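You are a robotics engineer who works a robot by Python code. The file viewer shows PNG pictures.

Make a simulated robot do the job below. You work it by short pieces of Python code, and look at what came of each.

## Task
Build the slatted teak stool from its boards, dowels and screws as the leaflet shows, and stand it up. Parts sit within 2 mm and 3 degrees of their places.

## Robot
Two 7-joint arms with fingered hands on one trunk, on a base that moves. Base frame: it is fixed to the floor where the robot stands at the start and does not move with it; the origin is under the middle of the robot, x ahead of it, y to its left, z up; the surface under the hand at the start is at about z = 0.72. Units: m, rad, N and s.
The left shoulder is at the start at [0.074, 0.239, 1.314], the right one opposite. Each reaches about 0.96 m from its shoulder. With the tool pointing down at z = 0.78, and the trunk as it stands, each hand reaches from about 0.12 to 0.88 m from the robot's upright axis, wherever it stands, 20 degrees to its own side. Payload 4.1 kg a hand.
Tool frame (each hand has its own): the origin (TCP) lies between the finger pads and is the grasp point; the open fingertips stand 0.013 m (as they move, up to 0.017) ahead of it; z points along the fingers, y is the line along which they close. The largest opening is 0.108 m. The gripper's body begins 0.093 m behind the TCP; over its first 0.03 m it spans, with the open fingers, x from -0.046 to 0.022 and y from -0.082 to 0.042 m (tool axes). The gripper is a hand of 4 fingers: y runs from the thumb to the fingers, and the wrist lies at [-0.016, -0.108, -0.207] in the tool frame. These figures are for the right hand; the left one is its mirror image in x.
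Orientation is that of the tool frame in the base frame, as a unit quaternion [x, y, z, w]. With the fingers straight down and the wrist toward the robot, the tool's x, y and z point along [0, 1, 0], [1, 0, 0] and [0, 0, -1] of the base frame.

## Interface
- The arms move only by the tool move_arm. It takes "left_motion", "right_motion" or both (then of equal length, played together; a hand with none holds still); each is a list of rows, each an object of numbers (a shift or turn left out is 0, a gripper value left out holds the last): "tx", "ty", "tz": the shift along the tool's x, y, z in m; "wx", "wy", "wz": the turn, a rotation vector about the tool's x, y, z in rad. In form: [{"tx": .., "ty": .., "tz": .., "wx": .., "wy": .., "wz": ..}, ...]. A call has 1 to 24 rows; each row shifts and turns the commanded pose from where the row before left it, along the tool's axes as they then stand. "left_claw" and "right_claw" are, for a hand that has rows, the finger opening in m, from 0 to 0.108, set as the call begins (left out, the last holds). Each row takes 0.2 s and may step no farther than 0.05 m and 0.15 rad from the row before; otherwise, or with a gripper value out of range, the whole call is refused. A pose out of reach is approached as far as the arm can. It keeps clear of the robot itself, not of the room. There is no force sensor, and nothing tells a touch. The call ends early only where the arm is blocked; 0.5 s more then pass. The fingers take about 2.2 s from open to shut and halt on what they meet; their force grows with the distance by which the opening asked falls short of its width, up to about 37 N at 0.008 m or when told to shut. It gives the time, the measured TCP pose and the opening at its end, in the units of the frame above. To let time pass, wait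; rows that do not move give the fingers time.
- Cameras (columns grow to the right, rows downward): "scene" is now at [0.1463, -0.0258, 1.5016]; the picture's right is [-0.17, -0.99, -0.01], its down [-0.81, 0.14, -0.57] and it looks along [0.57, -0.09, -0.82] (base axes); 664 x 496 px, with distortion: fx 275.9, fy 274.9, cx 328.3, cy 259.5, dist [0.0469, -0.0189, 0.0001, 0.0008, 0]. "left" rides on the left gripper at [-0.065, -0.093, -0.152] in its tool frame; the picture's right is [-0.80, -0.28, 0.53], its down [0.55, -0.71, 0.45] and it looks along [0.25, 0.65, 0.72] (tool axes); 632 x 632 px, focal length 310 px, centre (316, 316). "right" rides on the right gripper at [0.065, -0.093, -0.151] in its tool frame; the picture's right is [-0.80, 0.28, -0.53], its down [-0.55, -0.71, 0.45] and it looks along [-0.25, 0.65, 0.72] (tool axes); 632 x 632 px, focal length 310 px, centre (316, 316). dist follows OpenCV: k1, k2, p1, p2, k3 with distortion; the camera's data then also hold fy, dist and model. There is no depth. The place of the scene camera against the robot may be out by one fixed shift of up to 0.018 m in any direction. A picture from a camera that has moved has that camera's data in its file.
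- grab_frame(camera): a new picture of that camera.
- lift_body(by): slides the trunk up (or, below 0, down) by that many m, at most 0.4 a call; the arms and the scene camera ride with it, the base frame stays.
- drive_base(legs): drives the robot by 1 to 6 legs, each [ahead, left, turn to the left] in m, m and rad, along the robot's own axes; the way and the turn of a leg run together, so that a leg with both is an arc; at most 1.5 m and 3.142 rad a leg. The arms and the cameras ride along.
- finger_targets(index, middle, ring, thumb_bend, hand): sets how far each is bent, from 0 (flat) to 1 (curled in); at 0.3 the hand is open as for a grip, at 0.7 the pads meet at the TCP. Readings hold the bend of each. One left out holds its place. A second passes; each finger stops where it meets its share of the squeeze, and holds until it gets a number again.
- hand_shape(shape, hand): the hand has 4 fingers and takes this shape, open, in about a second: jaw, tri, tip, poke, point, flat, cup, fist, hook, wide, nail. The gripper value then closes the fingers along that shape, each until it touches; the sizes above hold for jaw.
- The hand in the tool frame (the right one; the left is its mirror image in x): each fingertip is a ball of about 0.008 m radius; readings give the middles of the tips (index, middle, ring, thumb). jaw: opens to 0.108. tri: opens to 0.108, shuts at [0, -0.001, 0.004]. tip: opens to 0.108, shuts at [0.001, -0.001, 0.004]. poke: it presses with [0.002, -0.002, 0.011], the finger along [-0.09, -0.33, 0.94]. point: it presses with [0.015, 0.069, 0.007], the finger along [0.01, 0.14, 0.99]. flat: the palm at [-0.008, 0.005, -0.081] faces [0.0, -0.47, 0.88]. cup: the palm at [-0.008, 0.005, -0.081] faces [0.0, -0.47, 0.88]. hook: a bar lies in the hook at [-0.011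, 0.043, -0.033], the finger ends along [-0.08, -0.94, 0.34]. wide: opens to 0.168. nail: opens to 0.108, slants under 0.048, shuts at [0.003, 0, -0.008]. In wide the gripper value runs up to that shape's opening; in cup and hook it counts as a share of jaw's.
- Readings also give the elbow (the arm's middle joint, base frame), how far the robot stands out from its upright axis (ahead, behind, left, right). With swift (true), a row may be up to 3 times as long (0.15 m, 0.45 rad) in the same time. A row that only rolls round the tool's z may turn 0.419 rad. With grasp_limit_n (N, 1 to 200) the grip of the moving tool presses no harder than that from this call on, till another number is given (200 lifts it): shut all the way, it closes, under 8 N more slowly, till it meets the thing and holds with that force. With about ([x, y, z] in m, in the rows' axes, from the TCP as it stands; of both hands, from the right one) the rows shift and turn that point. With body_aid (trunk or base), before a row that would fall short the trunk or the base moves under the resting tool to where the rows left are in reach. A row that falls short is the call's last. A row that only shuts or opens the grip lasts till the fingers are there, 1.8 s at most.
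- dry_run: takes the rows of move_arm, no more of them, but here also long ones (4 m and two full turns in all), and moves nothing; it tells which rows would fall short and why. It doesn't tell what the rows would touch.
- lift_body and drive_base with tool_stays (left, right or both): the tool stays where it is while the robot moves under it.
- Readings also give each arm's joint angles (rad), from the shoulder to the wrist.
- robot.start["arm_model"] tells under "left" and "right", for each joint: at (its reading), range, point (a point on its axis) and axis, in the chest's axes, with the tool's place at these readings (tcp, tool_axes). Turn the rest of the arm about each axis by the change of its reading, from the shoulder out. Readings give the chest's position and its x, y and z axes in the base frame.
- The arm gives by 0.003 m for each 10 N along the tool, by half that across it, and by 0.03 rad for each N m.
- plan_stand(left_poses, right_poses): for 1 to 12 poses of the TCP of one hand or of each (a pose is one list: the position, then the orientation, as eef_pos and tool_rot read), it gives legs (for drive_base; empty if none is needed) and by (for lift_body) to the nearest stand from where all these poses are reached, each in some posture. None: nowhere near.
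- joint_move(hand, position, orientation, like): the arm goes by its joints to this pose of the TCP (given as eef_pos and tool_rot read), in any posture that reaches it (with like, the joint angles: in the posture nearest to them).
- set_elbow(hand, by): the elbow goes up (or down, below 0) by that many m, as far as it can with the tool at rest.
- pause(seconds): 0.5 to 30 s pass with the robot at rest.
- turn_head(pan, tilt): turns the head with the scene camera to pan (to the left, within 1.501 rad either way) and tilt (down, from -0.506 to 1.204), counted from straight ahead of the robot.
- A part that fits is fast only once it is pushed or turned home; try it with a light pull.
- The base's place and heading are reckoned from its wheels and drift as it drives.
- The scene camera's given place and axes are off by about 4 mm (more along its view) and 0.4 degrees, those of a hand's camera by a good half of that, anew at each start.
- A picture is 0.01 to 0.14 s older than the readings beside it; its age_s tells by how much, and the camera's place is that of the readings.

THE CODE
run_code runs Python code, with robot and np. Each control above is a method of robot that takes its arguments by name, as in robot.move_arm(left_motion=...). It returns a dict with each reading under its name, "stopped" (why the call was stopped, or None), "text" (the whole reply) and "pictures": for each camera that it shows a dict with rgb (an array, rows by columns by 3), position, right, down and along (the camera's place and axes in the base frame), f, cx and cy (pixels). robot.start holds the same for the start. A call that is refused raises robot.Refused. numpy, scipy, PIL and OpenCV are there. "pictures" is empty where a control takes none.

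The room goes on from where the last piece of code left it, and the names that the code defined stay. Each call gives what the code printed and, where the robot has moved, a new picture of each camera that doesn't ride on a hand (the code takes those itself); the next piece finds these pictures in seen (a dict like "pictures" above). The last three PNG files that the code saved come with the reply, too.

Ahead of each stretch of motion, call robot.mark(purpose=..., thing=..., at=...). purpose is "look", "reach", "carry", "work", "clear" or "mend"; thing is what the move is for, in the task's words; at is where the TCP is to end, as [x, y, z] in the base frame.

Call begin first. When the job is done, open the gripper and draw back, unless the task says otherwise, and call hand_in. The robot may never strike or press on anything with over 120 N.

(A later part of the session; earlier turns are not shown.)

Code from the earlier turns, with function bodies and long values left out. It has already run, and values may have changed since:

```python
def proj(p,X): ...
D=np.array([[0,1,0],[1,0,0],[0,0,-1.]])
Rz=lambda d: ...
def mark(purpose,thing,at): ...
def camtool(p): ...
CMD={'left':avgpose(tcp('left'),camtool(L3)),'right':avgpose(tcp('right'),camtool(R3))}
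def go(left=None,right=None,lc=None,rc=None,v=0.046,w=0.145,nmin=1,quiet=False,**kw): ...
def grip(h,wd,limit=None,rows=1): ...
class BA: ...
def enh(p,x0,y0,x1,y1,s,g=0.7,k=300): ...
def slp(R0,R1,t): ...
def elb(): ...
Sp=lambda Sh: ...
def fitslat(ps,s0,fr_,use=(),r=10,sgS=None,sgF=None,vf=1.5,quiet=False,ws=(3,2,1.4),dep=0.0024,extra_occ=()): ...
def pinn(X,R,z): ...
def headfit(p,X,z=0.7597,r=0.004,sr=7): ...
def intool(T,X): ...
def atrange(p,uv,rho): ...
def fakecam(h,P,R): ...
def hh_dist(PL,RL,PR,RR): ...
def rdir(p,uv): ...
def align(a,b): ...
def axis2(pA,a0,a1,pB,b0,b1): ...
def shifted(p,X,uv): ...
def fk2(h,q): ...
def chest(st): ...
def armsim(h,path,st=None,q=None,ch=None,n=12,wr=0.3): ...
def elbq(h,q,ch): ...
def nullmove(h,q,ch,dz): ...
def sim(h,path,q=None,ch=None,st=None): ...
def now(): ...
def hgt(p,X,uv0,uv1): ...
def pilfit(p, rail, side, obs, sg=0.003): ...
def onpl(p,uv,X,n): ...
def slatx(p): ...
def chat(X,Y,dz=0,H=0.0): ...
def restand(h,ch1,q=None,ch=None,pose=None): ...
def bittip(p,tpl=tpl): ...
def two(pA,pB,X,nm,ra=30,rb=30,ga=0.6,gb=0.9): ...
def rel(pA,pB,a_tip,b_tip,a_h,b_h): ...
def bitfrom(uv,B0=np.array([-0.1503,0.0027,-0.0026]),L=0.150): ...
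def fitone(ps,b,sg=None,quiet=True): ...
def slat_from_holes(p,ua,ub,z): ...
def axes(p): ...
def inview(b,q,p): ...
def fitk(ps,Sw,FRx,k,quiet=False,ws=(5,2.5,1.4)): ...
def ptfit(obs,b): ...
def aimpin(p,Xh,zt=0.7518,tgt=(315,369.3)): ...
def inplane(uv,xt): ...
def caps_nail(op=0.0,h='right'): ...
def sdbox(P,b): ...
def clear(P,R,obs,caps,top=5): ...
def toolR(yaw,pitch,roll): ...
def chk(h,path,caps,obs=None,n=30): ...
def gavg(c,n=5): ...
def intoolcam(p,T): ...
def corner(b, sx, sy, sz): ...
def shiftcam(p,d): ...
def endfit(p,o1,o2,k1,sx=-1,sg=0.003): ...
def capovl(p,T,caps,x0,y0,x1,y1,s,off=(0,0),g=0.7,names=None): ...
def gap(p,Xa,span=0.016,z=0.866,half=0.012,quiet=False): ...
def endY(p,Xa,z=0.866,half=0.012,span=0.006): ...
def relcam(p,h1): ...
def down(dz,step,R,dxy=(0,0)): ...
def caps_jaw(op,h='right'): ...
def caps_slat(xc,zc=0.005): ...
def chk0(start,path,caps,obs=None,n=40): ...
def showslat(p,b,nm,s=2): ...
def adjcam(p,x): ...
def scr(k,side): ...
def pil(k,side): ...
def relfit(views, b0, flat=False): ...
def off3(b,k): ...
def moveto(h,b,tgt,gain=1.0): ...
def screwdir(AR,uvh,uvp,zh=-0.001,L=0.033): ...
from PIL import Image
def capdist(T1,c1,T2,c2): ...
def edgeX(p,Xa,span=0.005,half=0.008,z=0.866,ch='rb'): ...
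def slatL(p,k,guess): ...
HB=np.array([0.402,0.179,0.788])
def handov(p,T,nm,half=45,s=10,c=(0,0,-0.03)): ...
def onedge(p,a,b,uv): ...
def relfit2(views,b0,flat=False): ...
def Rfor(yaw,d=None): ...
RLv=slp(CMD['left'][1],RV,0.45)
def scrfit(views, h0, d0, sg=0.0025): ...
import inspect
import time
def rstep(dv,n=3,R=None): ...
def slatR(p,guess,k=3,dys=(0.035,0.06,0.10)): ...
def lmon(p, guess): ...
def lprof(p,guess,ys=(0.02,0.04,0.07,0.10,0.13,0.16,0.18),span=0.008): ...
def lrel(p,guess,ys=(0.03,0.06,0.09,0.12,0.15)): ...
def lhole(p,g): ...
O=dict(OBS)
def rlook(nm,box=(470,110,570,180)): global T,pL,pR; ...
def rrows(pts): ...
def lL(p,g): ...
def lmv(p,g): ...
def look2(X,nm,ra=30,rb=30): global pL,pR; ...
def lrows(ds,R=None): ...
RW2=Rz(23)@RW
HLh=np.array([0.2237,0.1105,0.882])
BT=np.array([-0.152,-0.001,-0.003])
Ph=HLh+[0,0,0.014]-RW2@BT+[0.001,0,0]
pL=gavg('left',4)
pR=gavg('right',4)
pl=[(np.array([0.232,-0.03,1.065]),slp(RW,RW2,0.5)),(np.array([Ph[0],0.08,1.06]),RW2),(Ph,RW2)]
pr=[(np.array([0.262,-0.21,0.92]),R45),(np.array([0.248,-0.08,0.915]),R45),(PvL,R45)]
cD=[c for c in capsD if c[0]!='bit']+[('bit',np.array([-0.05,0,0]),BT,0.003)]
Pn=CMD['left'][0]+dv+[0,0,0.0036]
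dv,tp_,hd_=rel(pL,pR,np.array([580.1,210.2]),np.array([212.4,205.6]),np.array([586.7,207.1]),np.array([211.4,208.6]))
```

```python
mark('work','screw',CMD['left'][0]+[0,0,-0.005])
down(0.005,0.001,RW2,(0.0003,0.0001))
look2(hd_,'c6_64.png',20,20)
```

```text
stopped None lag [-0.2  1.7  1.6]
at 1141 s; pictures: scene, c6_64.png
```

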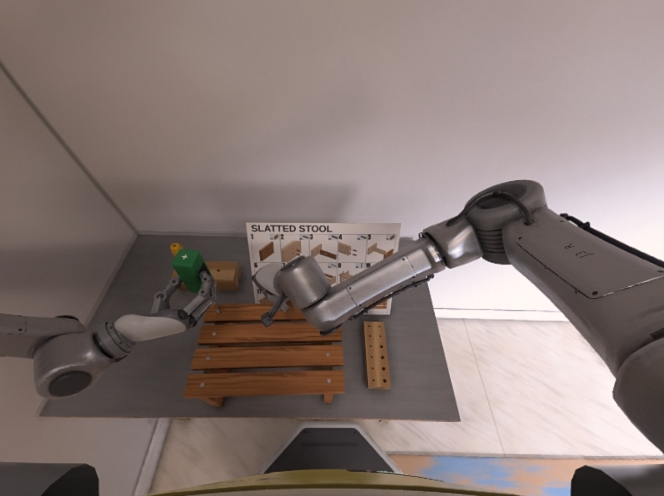

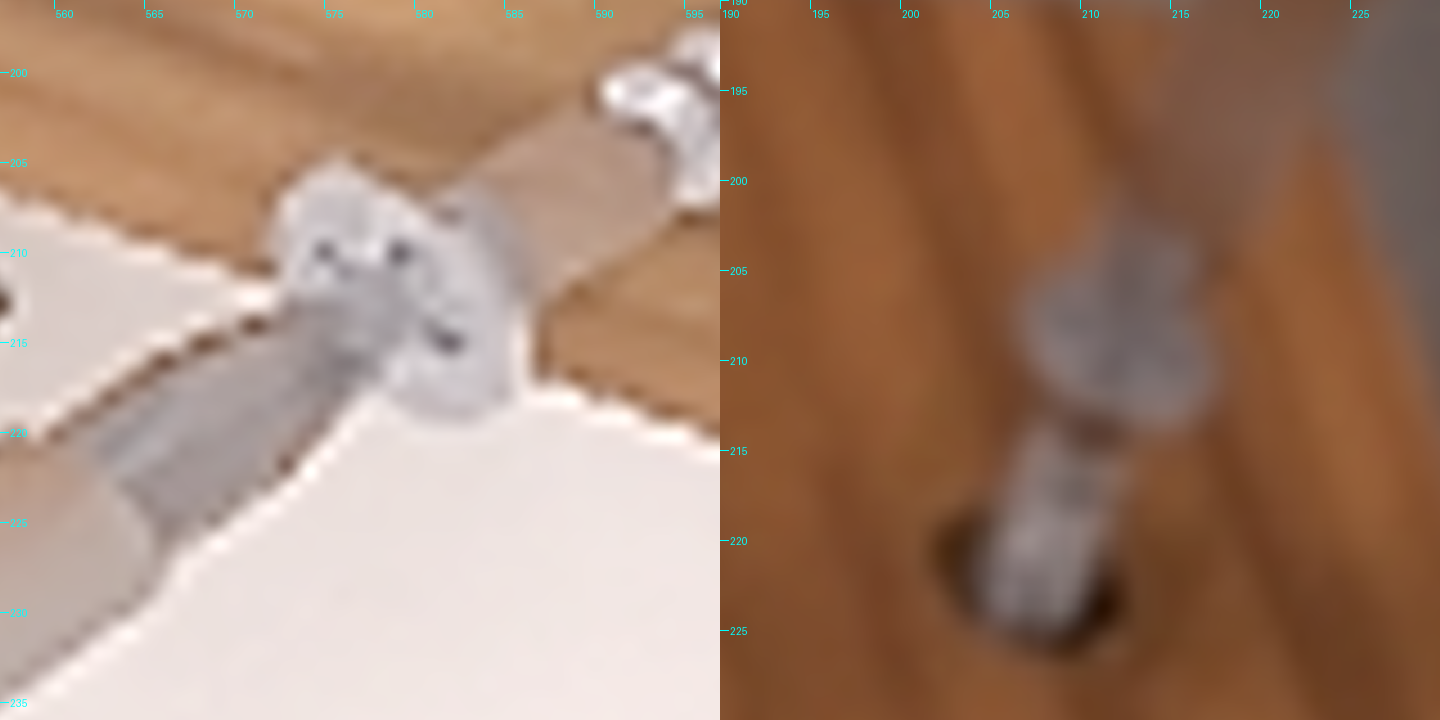

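```python
mark('work','screw',CMD['left'][0]+[0,0,-0.013])
down(0.013,0.001,RW2,(0.0006,0.0003))
look2(np.array([0.2238,0.1118,0.872]),'c6_65.png',24,24)
```

```text
stopped None lag [1.  2.7 6.4]
at 1148 s; pictures: scene, c6_65.png
```

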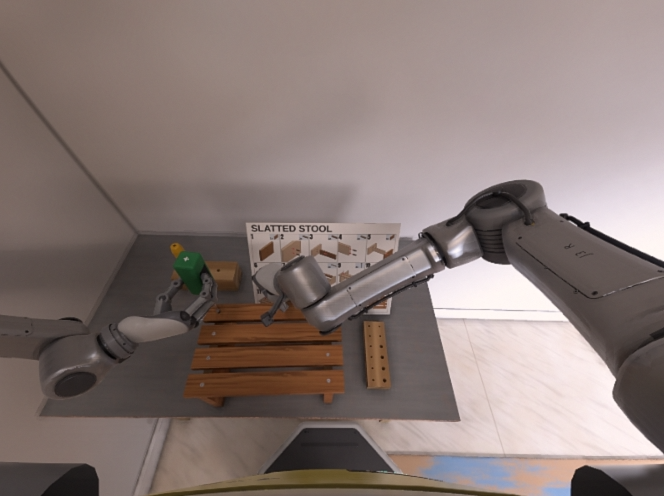

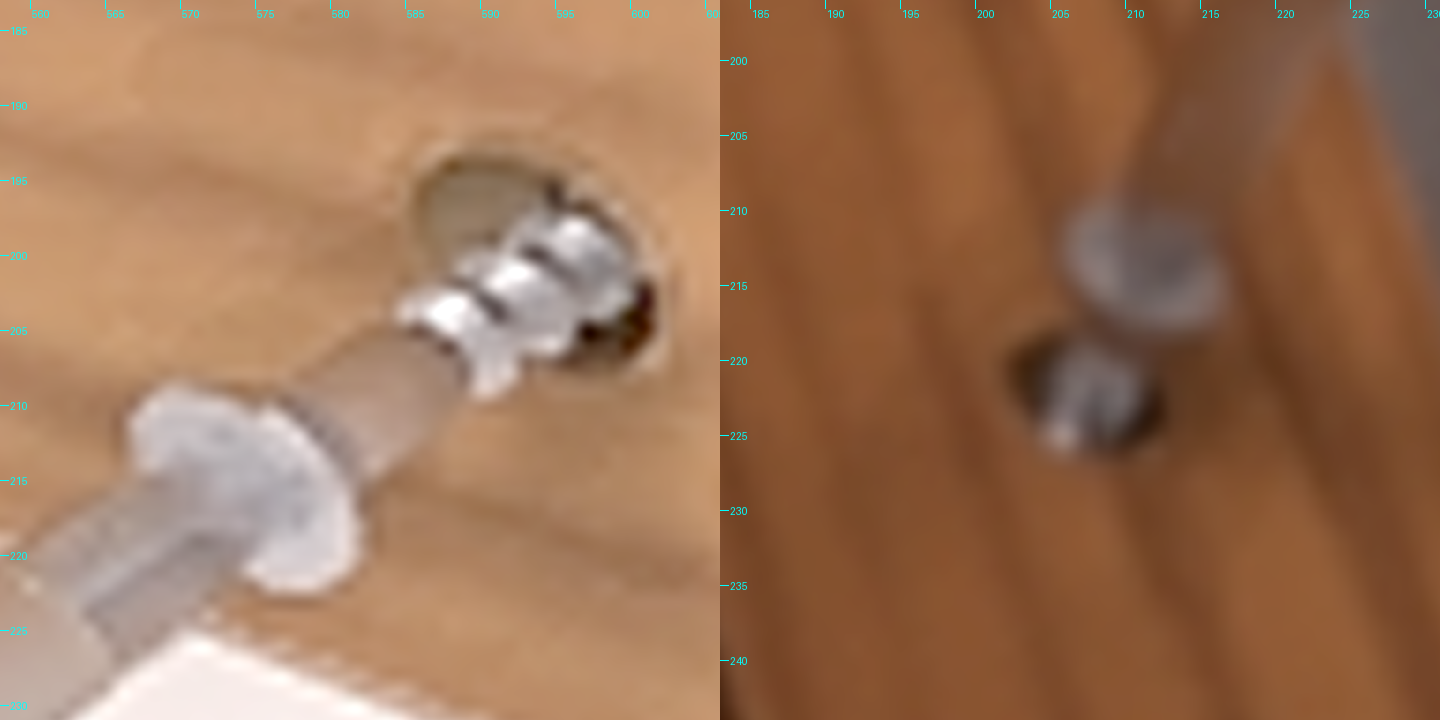

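```python
mark('work','screw',CMD['left'][0]+[0,0,-0.012])
down(0.0119,0.0007,RW2,(-0.0005,0))
look2(np.array([0.2238,0.1118,0.868]),'c6_66.png',20,20)
```

```text
stopped None lag [1.6 1.5 8.6]
at 1154 s; pictures: scene, c6_66.png
```

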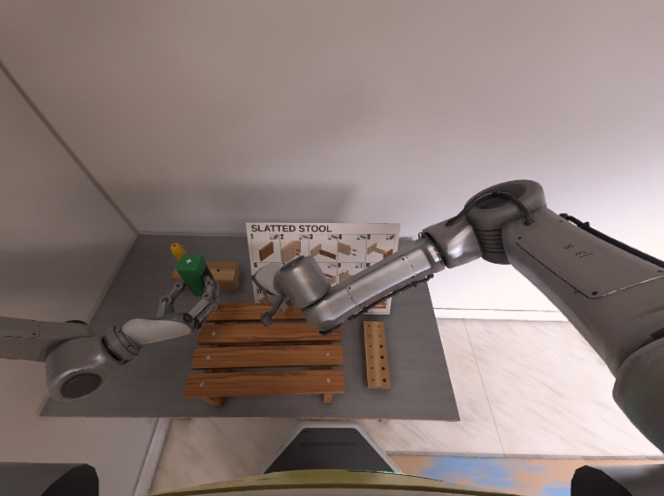

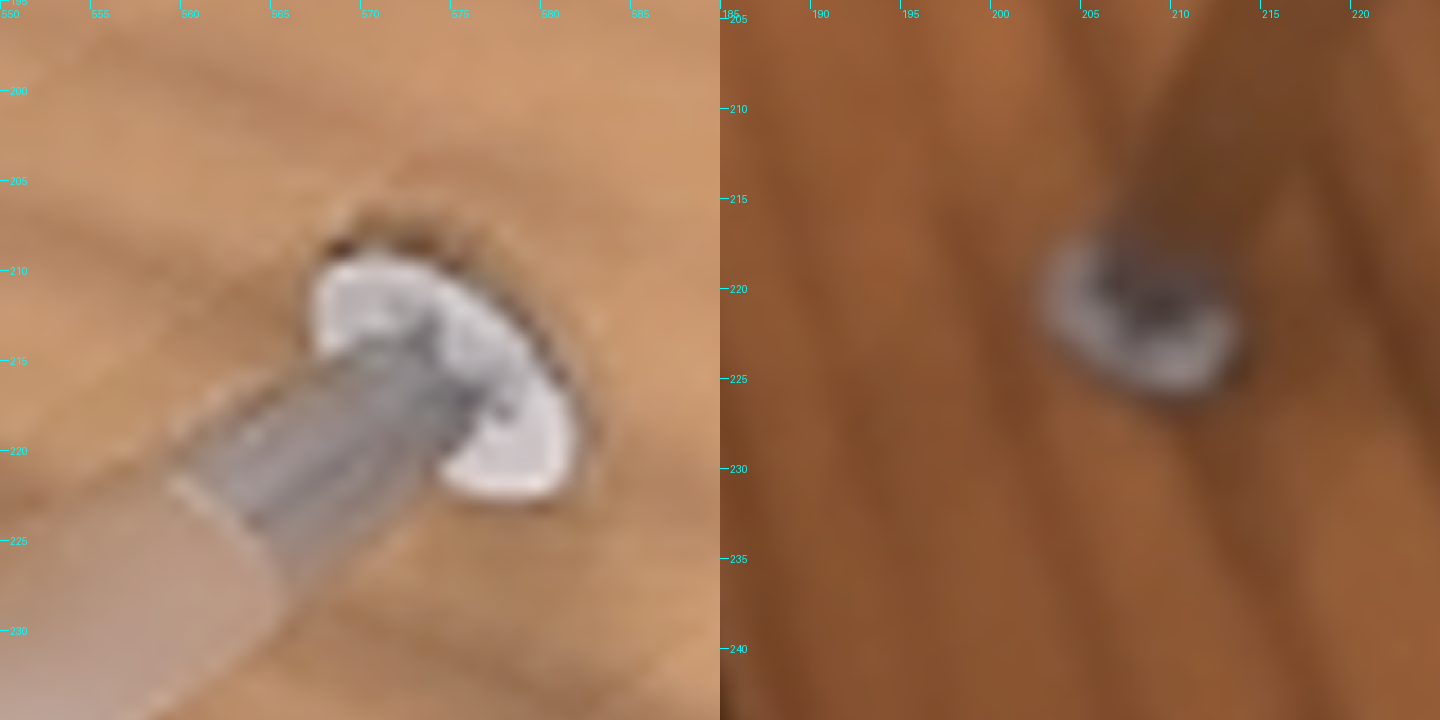

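```python
down(0.0021,0.0007,RW2)
look2(np.array([0.2238,0.1118,0.868]),'c6_67.png',20,20)
```

```text
stopped None lag [1.3 1.2 8. ]
at 1156 s; pictures: scene, c6_67.png
```

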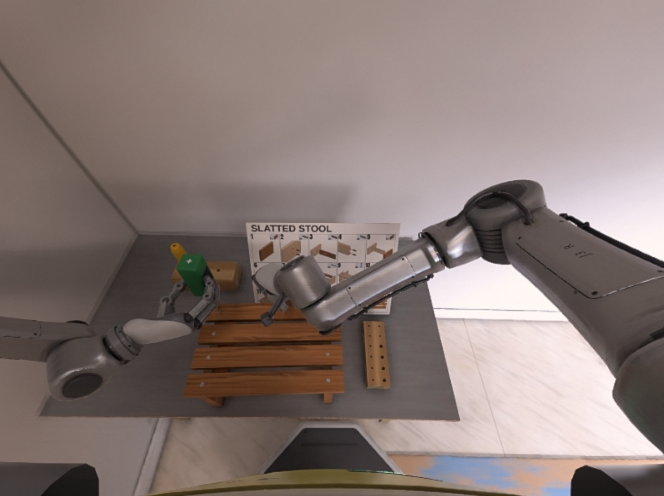

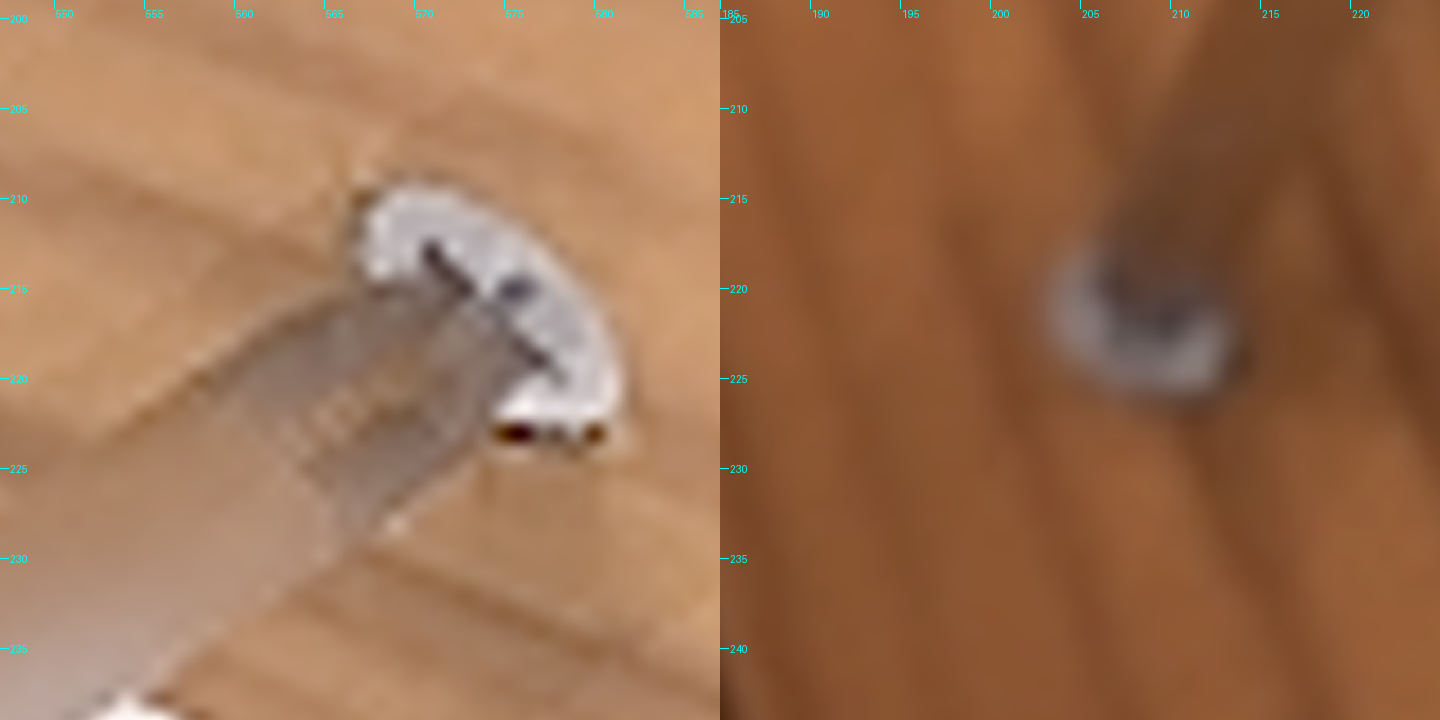

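```python
down(0.0021,0.0007,RW2)
look2(np.array([0.2238,0.1118,0.868]),'c6_68.png',20,20)
```

```text
stopped None lag [3.1 1.6 9.6]
at 1157 s; pictures: scene, c6_68.png
```

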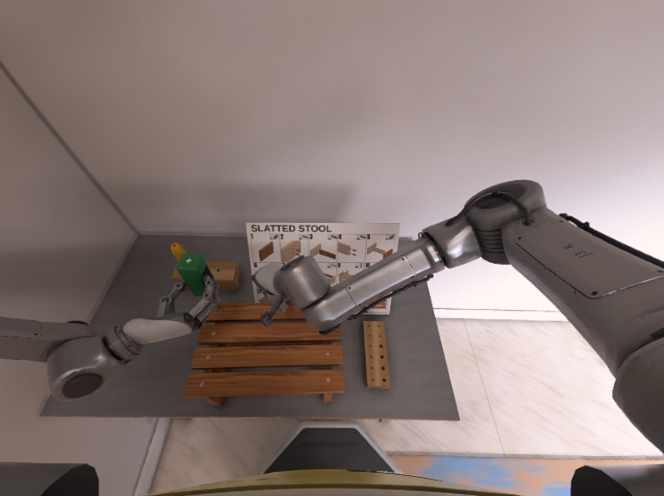

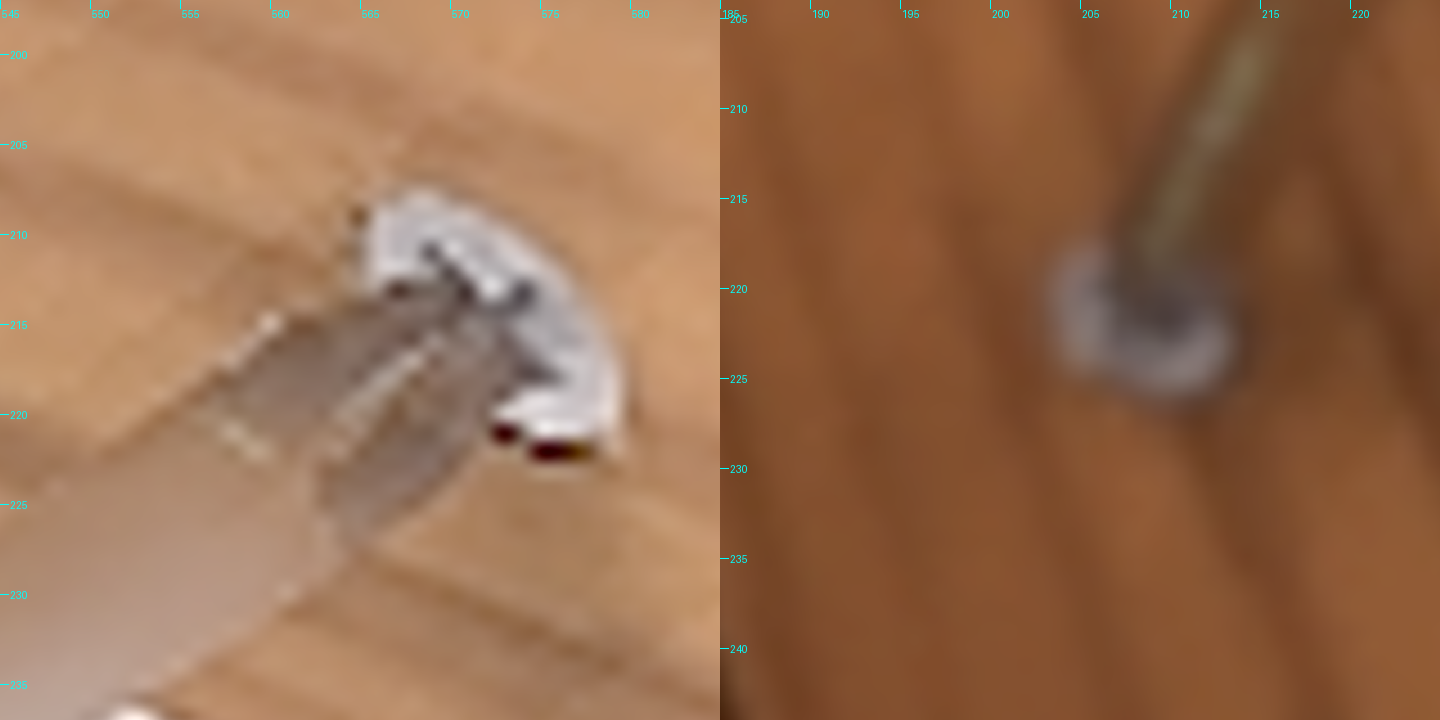

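```python
P,R=CMD['left']; RGc=Rz(12)@RW2
up=P+[0,0,0.045]
mark('clear','screw',up); go(left=[(up,R)],v=0.018)
time.sleep(0.3); pL=gavg('left',3); pR=gavg('right',4)
W=Image.new('RGB',(1440,720)); W.paste(enh(pL,550,185,610,245,12,0.6),(0,0)); W.paste(enh(pR,180,180,240,240,12,0.9),(720,0)); W.save('c6_69.png')
O.pop('sL',None); Od={k:v for k,v in O.items() if k!='drv'}
Ph=HB+[0,0,0.016]-RGc@BT; print(Ph)
pl=[(np.array([0.28,0.145,1.055]),slp(R,RGc,0.5)),(np.array([0.38,0.173,1.0]),RGc),(Ph,RGc)]
chk('left',pl,cD,Od,n=40); sim('left',pl,st=now())
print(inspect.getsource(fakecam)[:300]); print(proj(pR,HB))
```

```text
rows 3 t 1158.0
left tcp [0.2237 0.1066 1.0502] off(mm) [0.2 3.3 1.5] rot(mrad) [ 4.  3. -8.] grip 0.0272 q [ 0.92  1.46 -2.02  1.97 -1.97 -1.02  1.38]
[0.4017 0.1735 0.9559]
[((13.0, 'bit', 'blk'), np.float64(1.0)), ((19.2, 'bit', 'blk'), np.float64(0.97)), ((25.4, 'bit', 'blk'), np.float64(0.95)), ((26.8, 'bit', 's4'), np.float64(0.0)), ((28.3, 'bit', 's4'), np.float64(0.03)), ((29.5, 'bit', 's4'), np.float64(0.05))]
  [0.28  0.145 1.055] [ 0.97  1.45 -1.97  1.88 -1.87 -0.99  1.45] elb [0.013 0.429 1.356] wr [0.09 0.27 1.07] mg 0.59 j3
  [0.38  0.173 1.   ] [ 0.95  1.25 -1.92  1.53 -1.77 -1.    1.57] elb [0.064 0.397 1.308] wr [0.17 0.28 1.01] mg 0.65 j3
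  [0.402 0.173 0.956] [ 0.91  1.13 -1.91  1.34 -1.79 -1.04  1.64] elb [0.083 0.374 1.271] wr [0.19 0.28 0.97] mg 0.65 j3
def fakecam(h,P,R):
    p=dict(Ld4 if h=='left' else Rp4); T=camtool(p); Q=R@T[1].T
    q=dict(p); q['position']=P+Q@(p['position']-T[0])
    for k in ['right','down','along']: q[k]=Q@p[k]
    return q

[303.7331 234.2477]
at 1158 s; pictures: scene, c6_69.png
```

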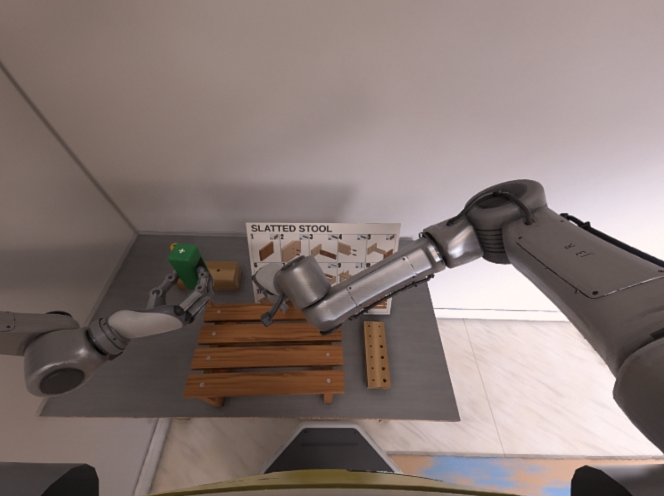

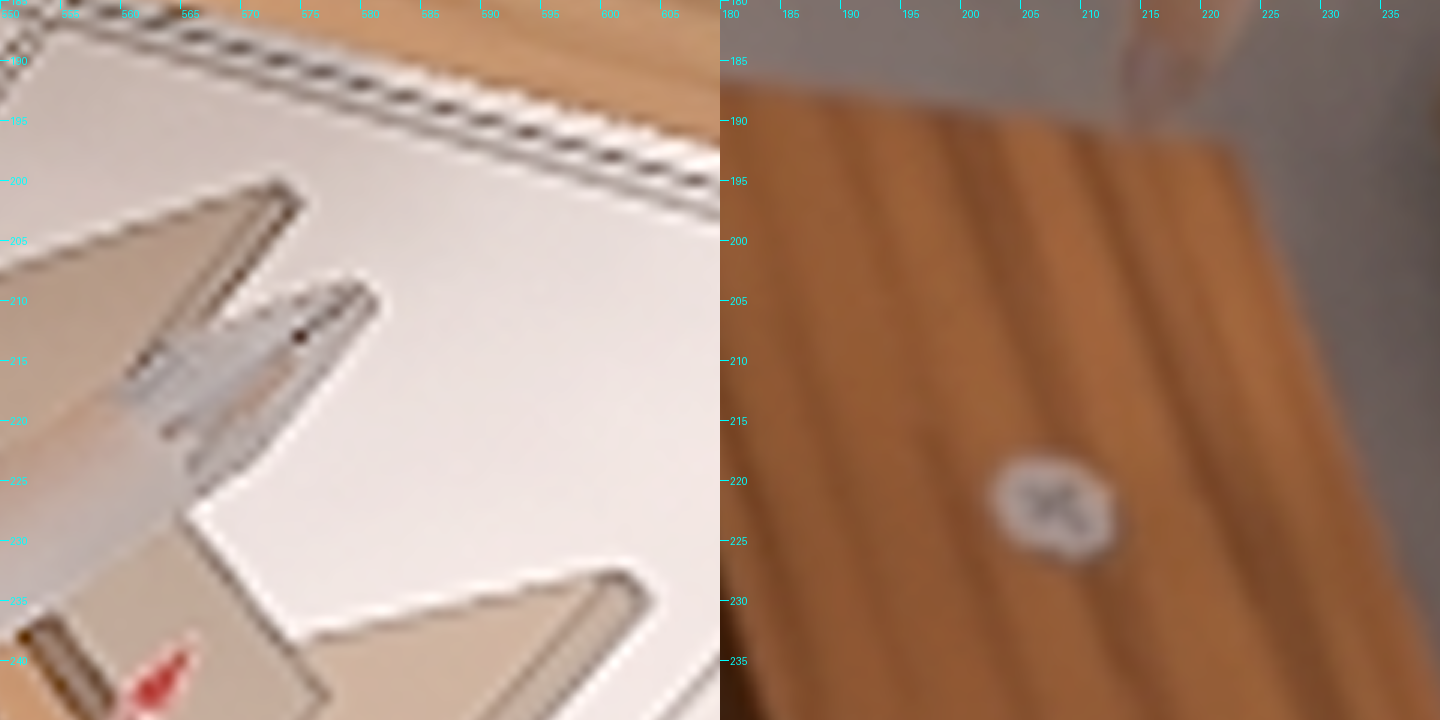

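```python
mark('carry','driver',Ph)
go(left=pl,v=0.04); elb()
look2(HB+[0,0,0.008],'c6_70.png',36,24)
W=Image.new('RGB',(1500,900)); W.paste(enh(pL,400,170,632,350,3,0.6),(0,0)); W.paste(enh(pR,270,130,370,250,7,0.8),(760,0)); W.save('c6_71.png')
```

```text
rows 8 t 1160.1
left tcp [0.4019 0.175  0.9564] off(mm) [0.2 1.5 0.5] rot(mrad) [ 2. -3. -5.] grip 0.0271 q [ 0.91  1.15 -1.94  1.35 -1.8  -1.08  1.64]
elbows [0.074 0.345 1.279] [ 0.213 -0.47   1.217]
at 1160 s; pictures: scene, c6_70.png, c6_71.png
```

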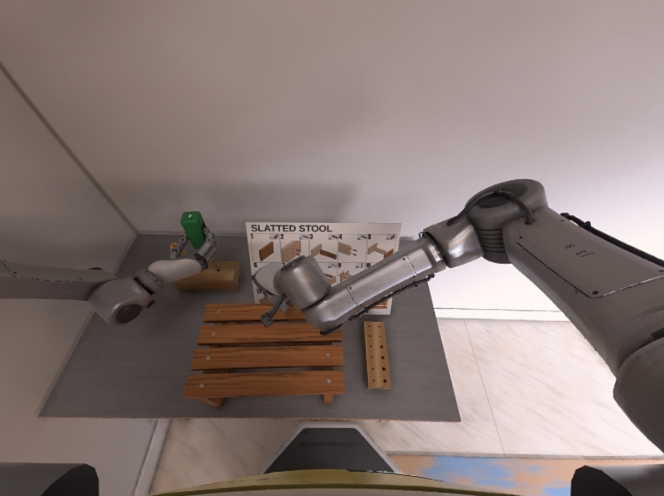

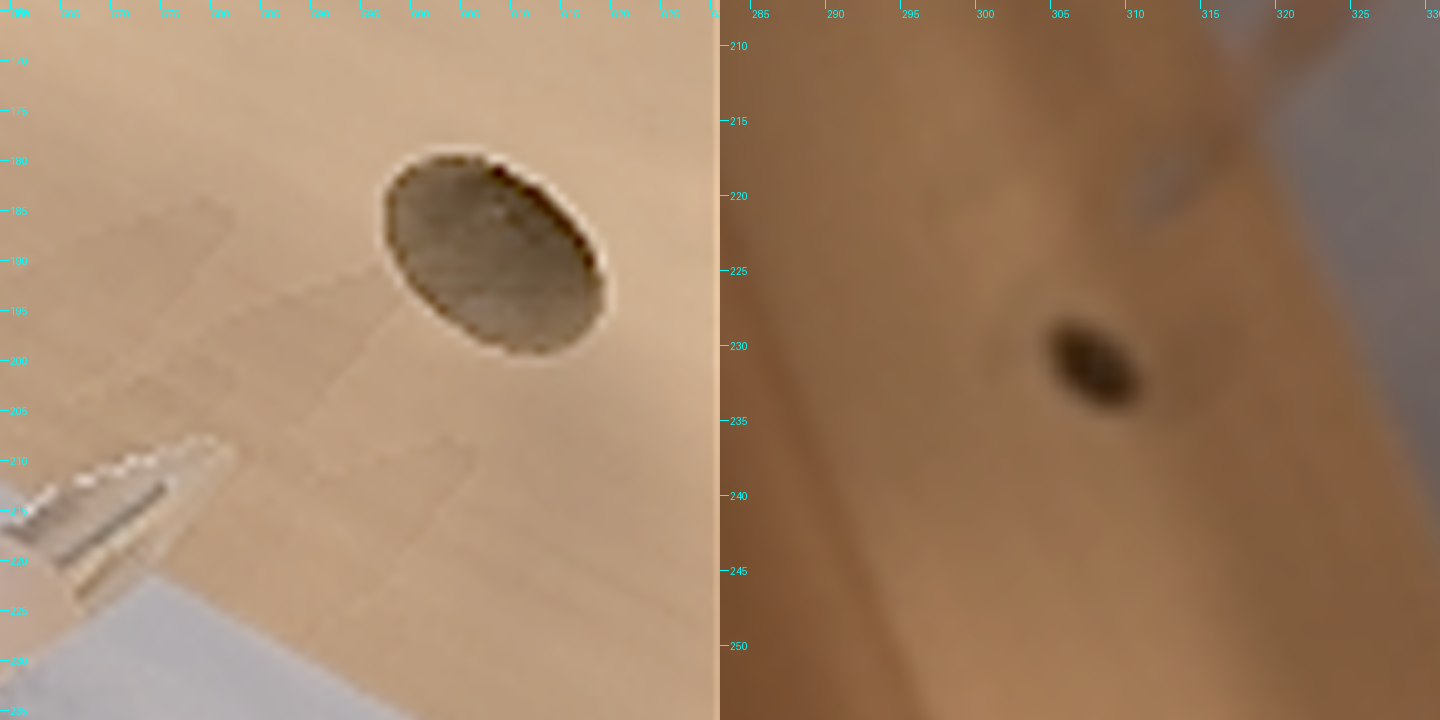

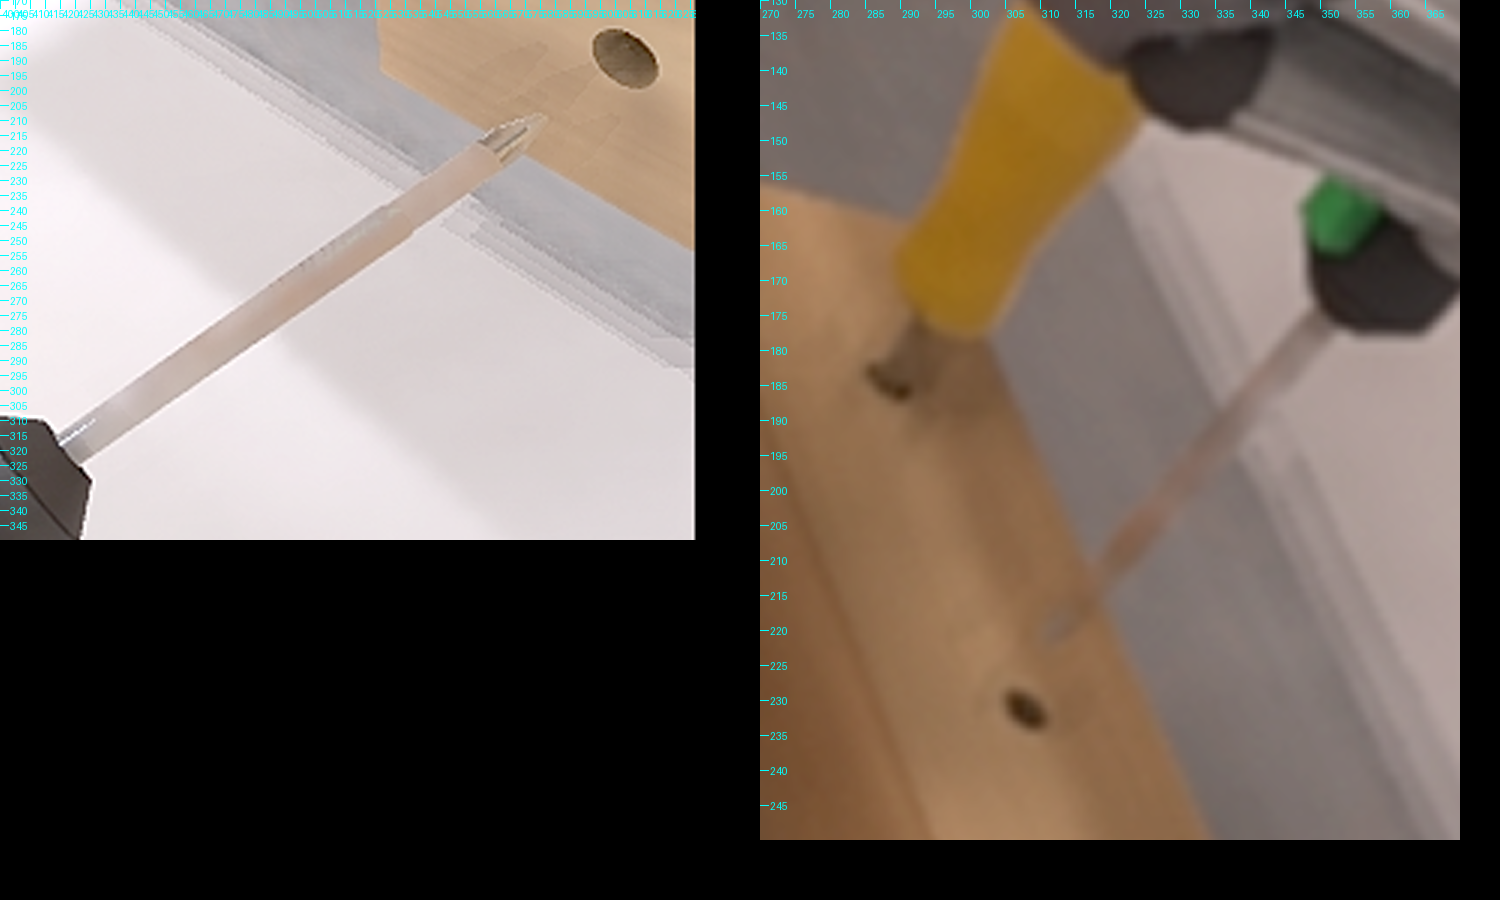

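```python
dv,tp_,hd_=rel(pL,pR,np.array([581.3,208.5]),np.array([310.3,222.3]),np.array([608.5,189.3]),np.array([307.9,231.4]))
axb=axis2(pL,np.array([424,319.3]),np.array([581.3,208.5]),pR,np.array([350.,176.]),np.array([310.3,222.3])); print(axb)
T=camtool(pL); print(intool(T,tp_))
```

```text
tip [0.3994 0.1817 0.8069] head [0.4035 0.1789 0.7918] head-tip mm [  4.1  -2.8 -15.1] res [-4.1  6.1 -1.7  1.3] [-4.7  6.7 -1.8  1.2]
[-0.0573  0.0096 -0.9983]
[-0.1499 -0.0015 -0.0075]
at 1160 s; pictures: none, as the robot has not moved
```

```python
BT=intool(T,tp_); a_=np.array([-0.05,0.008,-1]); Q=align(a_/np.linalg.norm(a_),np.array([0,0,-1.])); RP=Q@CMD['left'][1]
Pn=CMD['left'][0]+(hd_+[0,0,0.003]-(Q@T[1])@BT-T[0]); print(Pn)
mark('carry','driver',Pn)
go(left=[(Pn,RP)],nmin=3)
look2(hd_+[0,0,0.001],'c6_72.png',30,20)
```

```text
[0.3983 0.1719 0.9439]
rows 3 t 1161.9
left tcp [0.3982 0.174  0.9455] off(mm) [-0.1  2.1  1.6] rot(mrad) [-2.  0. -2.] grip 0.0273 q [ 0.86  1.11 -1.92  1.29 -1.8  -1.14  1.62]
at 1162 s; pictures: scene, c6_72.png
```

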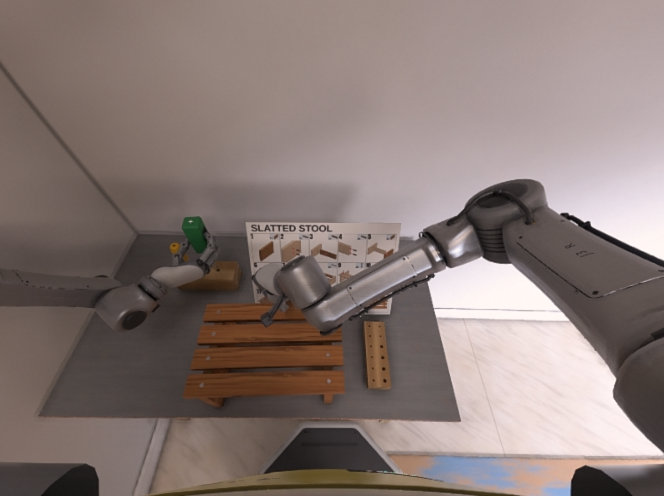

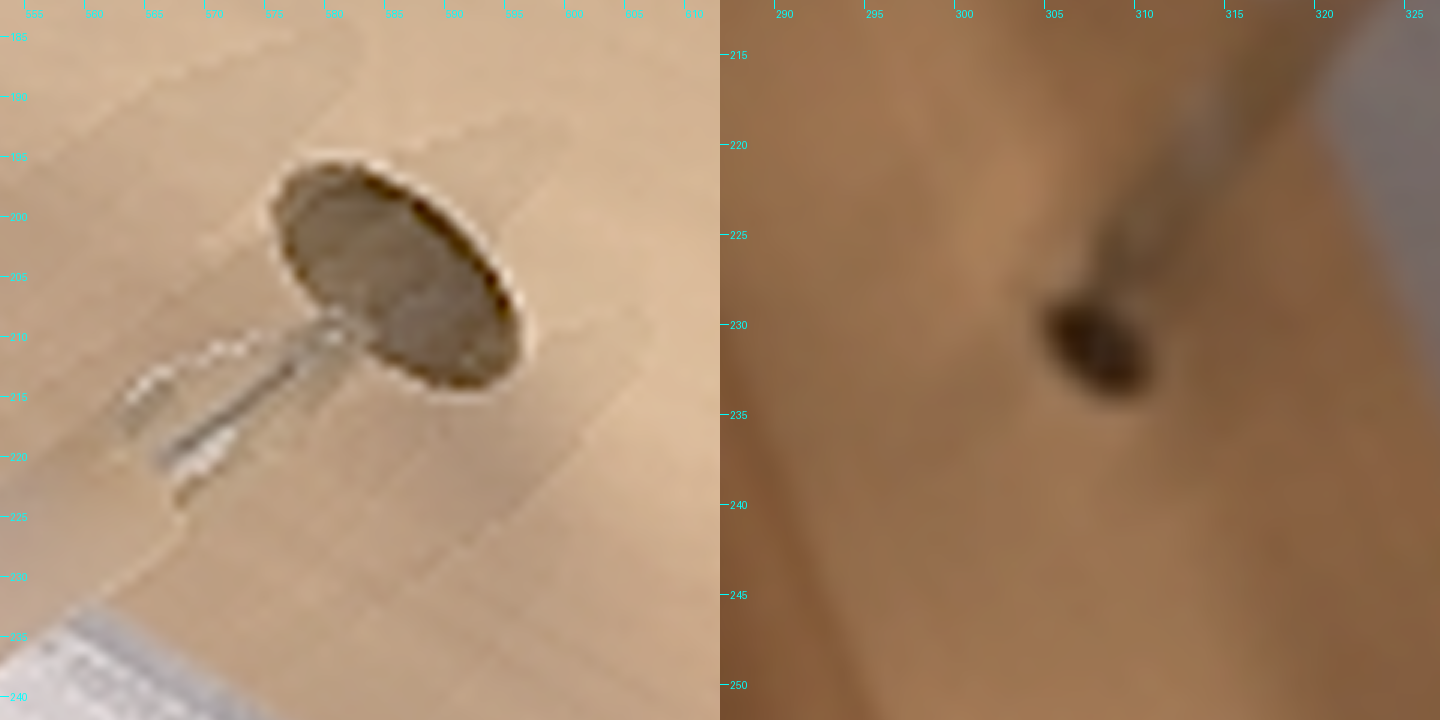

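```python
dv,tp_,hd_=rel(pL,pR,np.array([581.5,208.8]),np.array([308.3,228.7]),np.array([586,205.]),np.array([307.9,231.4]))
P=CMD['left'][0]; dxy=np.clip(dv[:2],-0.002,0.002)*0.8
zs=[-0.003,-0.008,-0.016,-0.027,-0.039,-0.050,-0.058,-0.063,0.878-P[2]]
mark('carry','driver',[P[0]+dxy[0],P[1]+dxy[1],0.878])
lrows([(dxy[0]*1000,dxy[1]*1000,z*1000) for z in zs])
time.sleep(0.4); pL=gavg('left',3); pR=gavg('right',4)
W=Image.new('RGB',(1500,800)); W.paste(enh(pL,330,230,560,450,3,0.6),(0,0)); W.paste(enh(pR,270,140,380,250,7,0.8),(720,0)); W.save('c6_73.png')
```

```text
tip [0.402  0.1798 0.796 ] head [0.4033 0.1785 0.7925] head-tip mm [ 1.4 -1.3 -3.5] res [-3.9  6.5 -1.6  1.4] [-3.3  5.5 -1.4  1.2]
None lag [1.2 2.2 0.9] [[-0.0089, 0.0226, 0.0042], [0.0095, 0.0236, 0.0044], [0.0279, 0.0242, -0.0008], [0.002, -0.0293, 0.0034]]
at 1164 s; pictures: scene, c6_73.png
```

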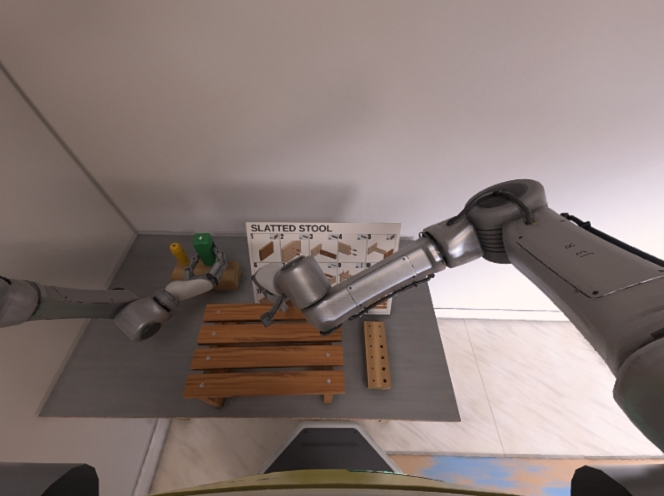

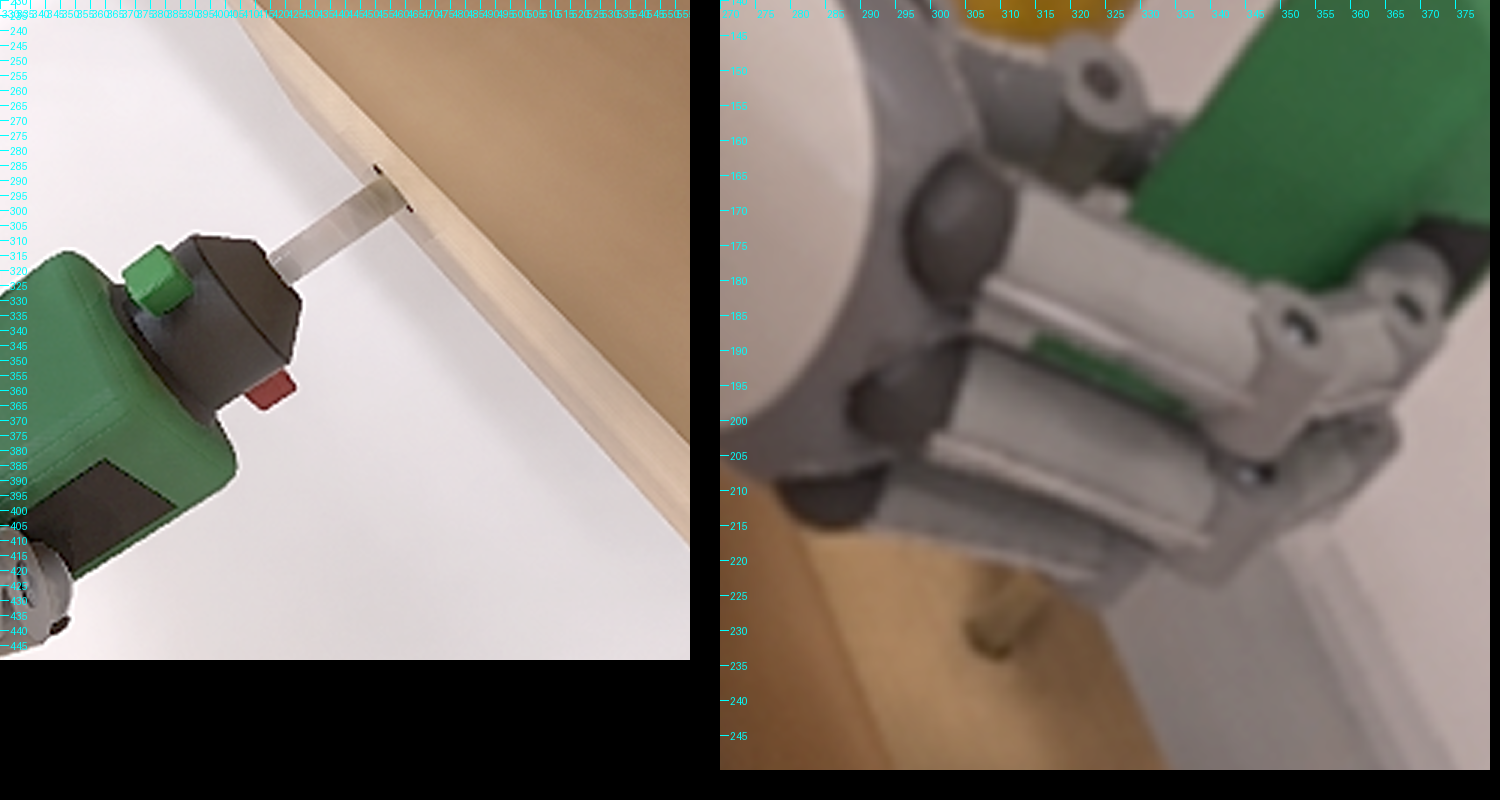

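```python
P,R=CMD['left']
mark('clear','driver',[0.22,0.24,1.0])
grip('left',0.075)
pl=[(np.array([0.368,0.176,0.884]),R),(np.array([0.33,0.18,0.908]),R),(np.array([0.26,0.20,0.98]),slp(R,RLv,0.5)),(np.array([0.20,0.21,1.02]),slp(R,RLv,0.9))]
PE=np.array([0.19,-0.16,1.01]); RE=Rz(45)@D
pr=[(np.array([0.225,-0.08,0.96]),RE),(PE,RE)]
On={k:v for k,v in O.items() if k!='drv'}
chk('left',pl,caps_jaw(0.075,'left'),On,n=40); chk('right',pr,caps_nail(0.05),On,n=20)
sim('left',pl,st=now()); sim('right',pr,st=now())
c=fakecam('right',PE,RE)
for k in range(4): print(np.round(proj(c,scr(k,'L'))),np.round(proj(c,scr(k,'R'))))
c=fakecam('left',*pl[-1])
for k in range(4): print(np.round(proj(c,scr(k,'L'))),np.round(proj(c,scr(k,'R'))))
```

```text
left grip 0.0743 bend [0.42, 0.42, 0.42, 0.42] tips [[-0.0091, 0.045, 0.0042], [0.0098, 0.0446, 0.0045], [0.0281, 0.0463, 0.0018], [0.0044, -0.0462, 0.0025]]
[((13.4, 'f2', 's4'), np.float64(0.15)), ((15.5, 'th1', 'yel'), np.float64(0.0)), ((15.6, 'f2', 's4'), np.float64(0.18)), ((15.8, 'th1', 'yel'), np.float64(0.03)), ((16.1, 'f2', 's4'), np.float64(0.13)), ((16.3, 'th1', 'yel'), np.float64(0.05))]
[((39.6, 'th1', 's4'), np.float64(0.0)), ((47.1, 'idx1', 's4'), np.float64(0.05)), ((53.9, 'idx1', 's4'), np.float64(0.11)), ((60.6, 'idx1', 's4'), np.float64(0.16)), ((67.3, 'idx1', 's4'), np.float64(0.21)), ((73.8, 'idx1', 's4'), np.float64(0.26))]
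  [0.368 0.176 0.884] [ 0.75  1.   -1.9   1.16 -1.82 -1.2   1.62] elb [0.075 0.353 1.202] wr [0.16 0.28 0.89] mg 0.67 j3
  [0.33  0.18  0.908] [ 0.75  1.11 -1.91  1.33 -1.82 -1.21  1.53] elb [0.056 0.379 1.225] wr [0.12 0.29 0.91] mg 0.65 j3
  [0.26 0.2  0.98] [ 0.76  1.43 -1.92  1.88 -1.54 -1.08  1.67] elb [-0.008  0.436  1.315] wr [0.04 0.27 1.03] mg 0.64 j4
  [0.2  0.21 1.02] [ 0.77  1.66 -1.95  2.18 -1.35 -0.96  1.87] elb [-0.064  0.455  1.382] wr [-0.01  0.26  1.12] mg 0.33 j4
  [ 0.225 -0.08   0.96 ] [ 1.21  0.52 -1.8   2.11  0.28 -1.04  1.51] elb [ 0.219 -0.481  1.279] wr [ 0.16 -0.17  1.17] mg 0.41 j4
  [ 0.19 -0.16  1.01] [ 1.23  0.76 -1.83  2.39  0.23 -1.09  1.51] elb [ 0.199 -0.561  1.318] wr [ 0.12 -0.25  1.22] mg 0.12 j4
[ -4. 180.] [ 49. 509.]
[ 77. 188.] [147. 468.]
[141. 194.] [218. 438.]
[193. 199.] [273. 416.]
[1261.   66.] [ 951. -497.]
[793. 216.] [ 738. -217.]
[629. 269.] [629. -73.]
[545. 296.] [562.  15.]
at 1166 s; pictures: scene
```

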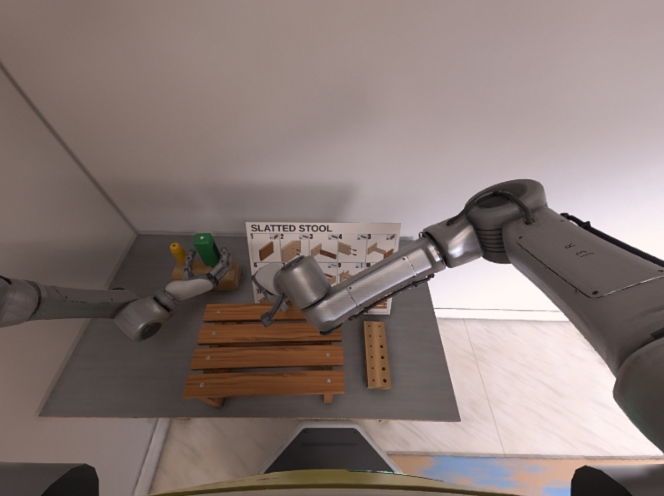

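```python
for PE,yaw in [((0.19,-0.28,0.98),70),((0.16,-0.29,0.98),80),((0.21,-0.30,0.99),75)]:
    PE=np.array(PE); RE=Rz(yaw)@D; c=fakecam('right',PE,RE); print(PE,yaw,[list(np.round(proj(c,scr(k,s))).astype(int)) for k in (0,3) for s in 'LR'])
    sim('right',[(np.array([0.23,-0.12,0.96]),Rz(55)@D),(PE,RE)],st=now())
```

```text
[ 0.19 -0.28  0.98] 70 [[np.int64(175), np.int64(102)], [np.int64(112), np.int64(270)], [np.int64(293), np.int64(165)], [np.int64(292), np.int64(318)]]
  [ 0.23 -0.12  0.96] [ 1.25  0.65 -1.87  2.13  0.26 -0.81  1.37] elb [ 0.213 -0.523  1.307] wr [ 0.18 -0.22  1.17] mg 0.38 j4
  [ 0.19 -0.28  0.98] [ 1.27  1.11 -2.06  2.3   0.14 -0.41  1.08] elb [ 0.135 -0.659  1.382] wr [ 0.17 -0.39  1.19] mg 0.21 j4
[ 0.16 -0.29  0.98] 80 [[np.int64(250), np.int64(134)], [np.int64(183), np.int64(268)], [np.int64(344), np.int64(196)], [np.int64(330), np.int64(333)]]
  [ 0.23 -0.12  0.96] [ 1.25  0.65 -1.87  2.13  0.26 -0.81  1.37] elb [ 0.213 -0.523  1.307] wr [ 0.18 -0.22  1.17] mg 0.38 j4
  [ 0.16 -0.29  0.98] [ 1.32  1.13 -2.16  2.33  0.11 -0.3   0.96] elb [ 0.134 -0.66   1.398] wr [ 0.16 -0.4   1.19] mg 0.18 j4
[ 0.21 -0.3   0.99] 75 [[np.int64(191), np.int64(104)], [np.int64(113), np.int64(245)], [np.int64(299), np.int64(168)], [np.int64(282), np.int64(307)]]
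  [ 0.23 -0.12  0.96] [ 1.25  0.65 -1.87  2.13  0.26 -0.81  1.37] elb [ 0.213 -0.523  1.307] wr [ 0.18 -0.22  1.17] mg 0.38 j4
  [ 0.21 -0.3   0.99] [ 1.38  1.14 -2.14  2.25  0.22 -0.24  0.97] elb [ 0.135 -0.657  1.416] wr [ 0.2  -0.41  1.2 ] mg 0.26 j4
at 1166 s; pictures: none, as the robot has not moved
```

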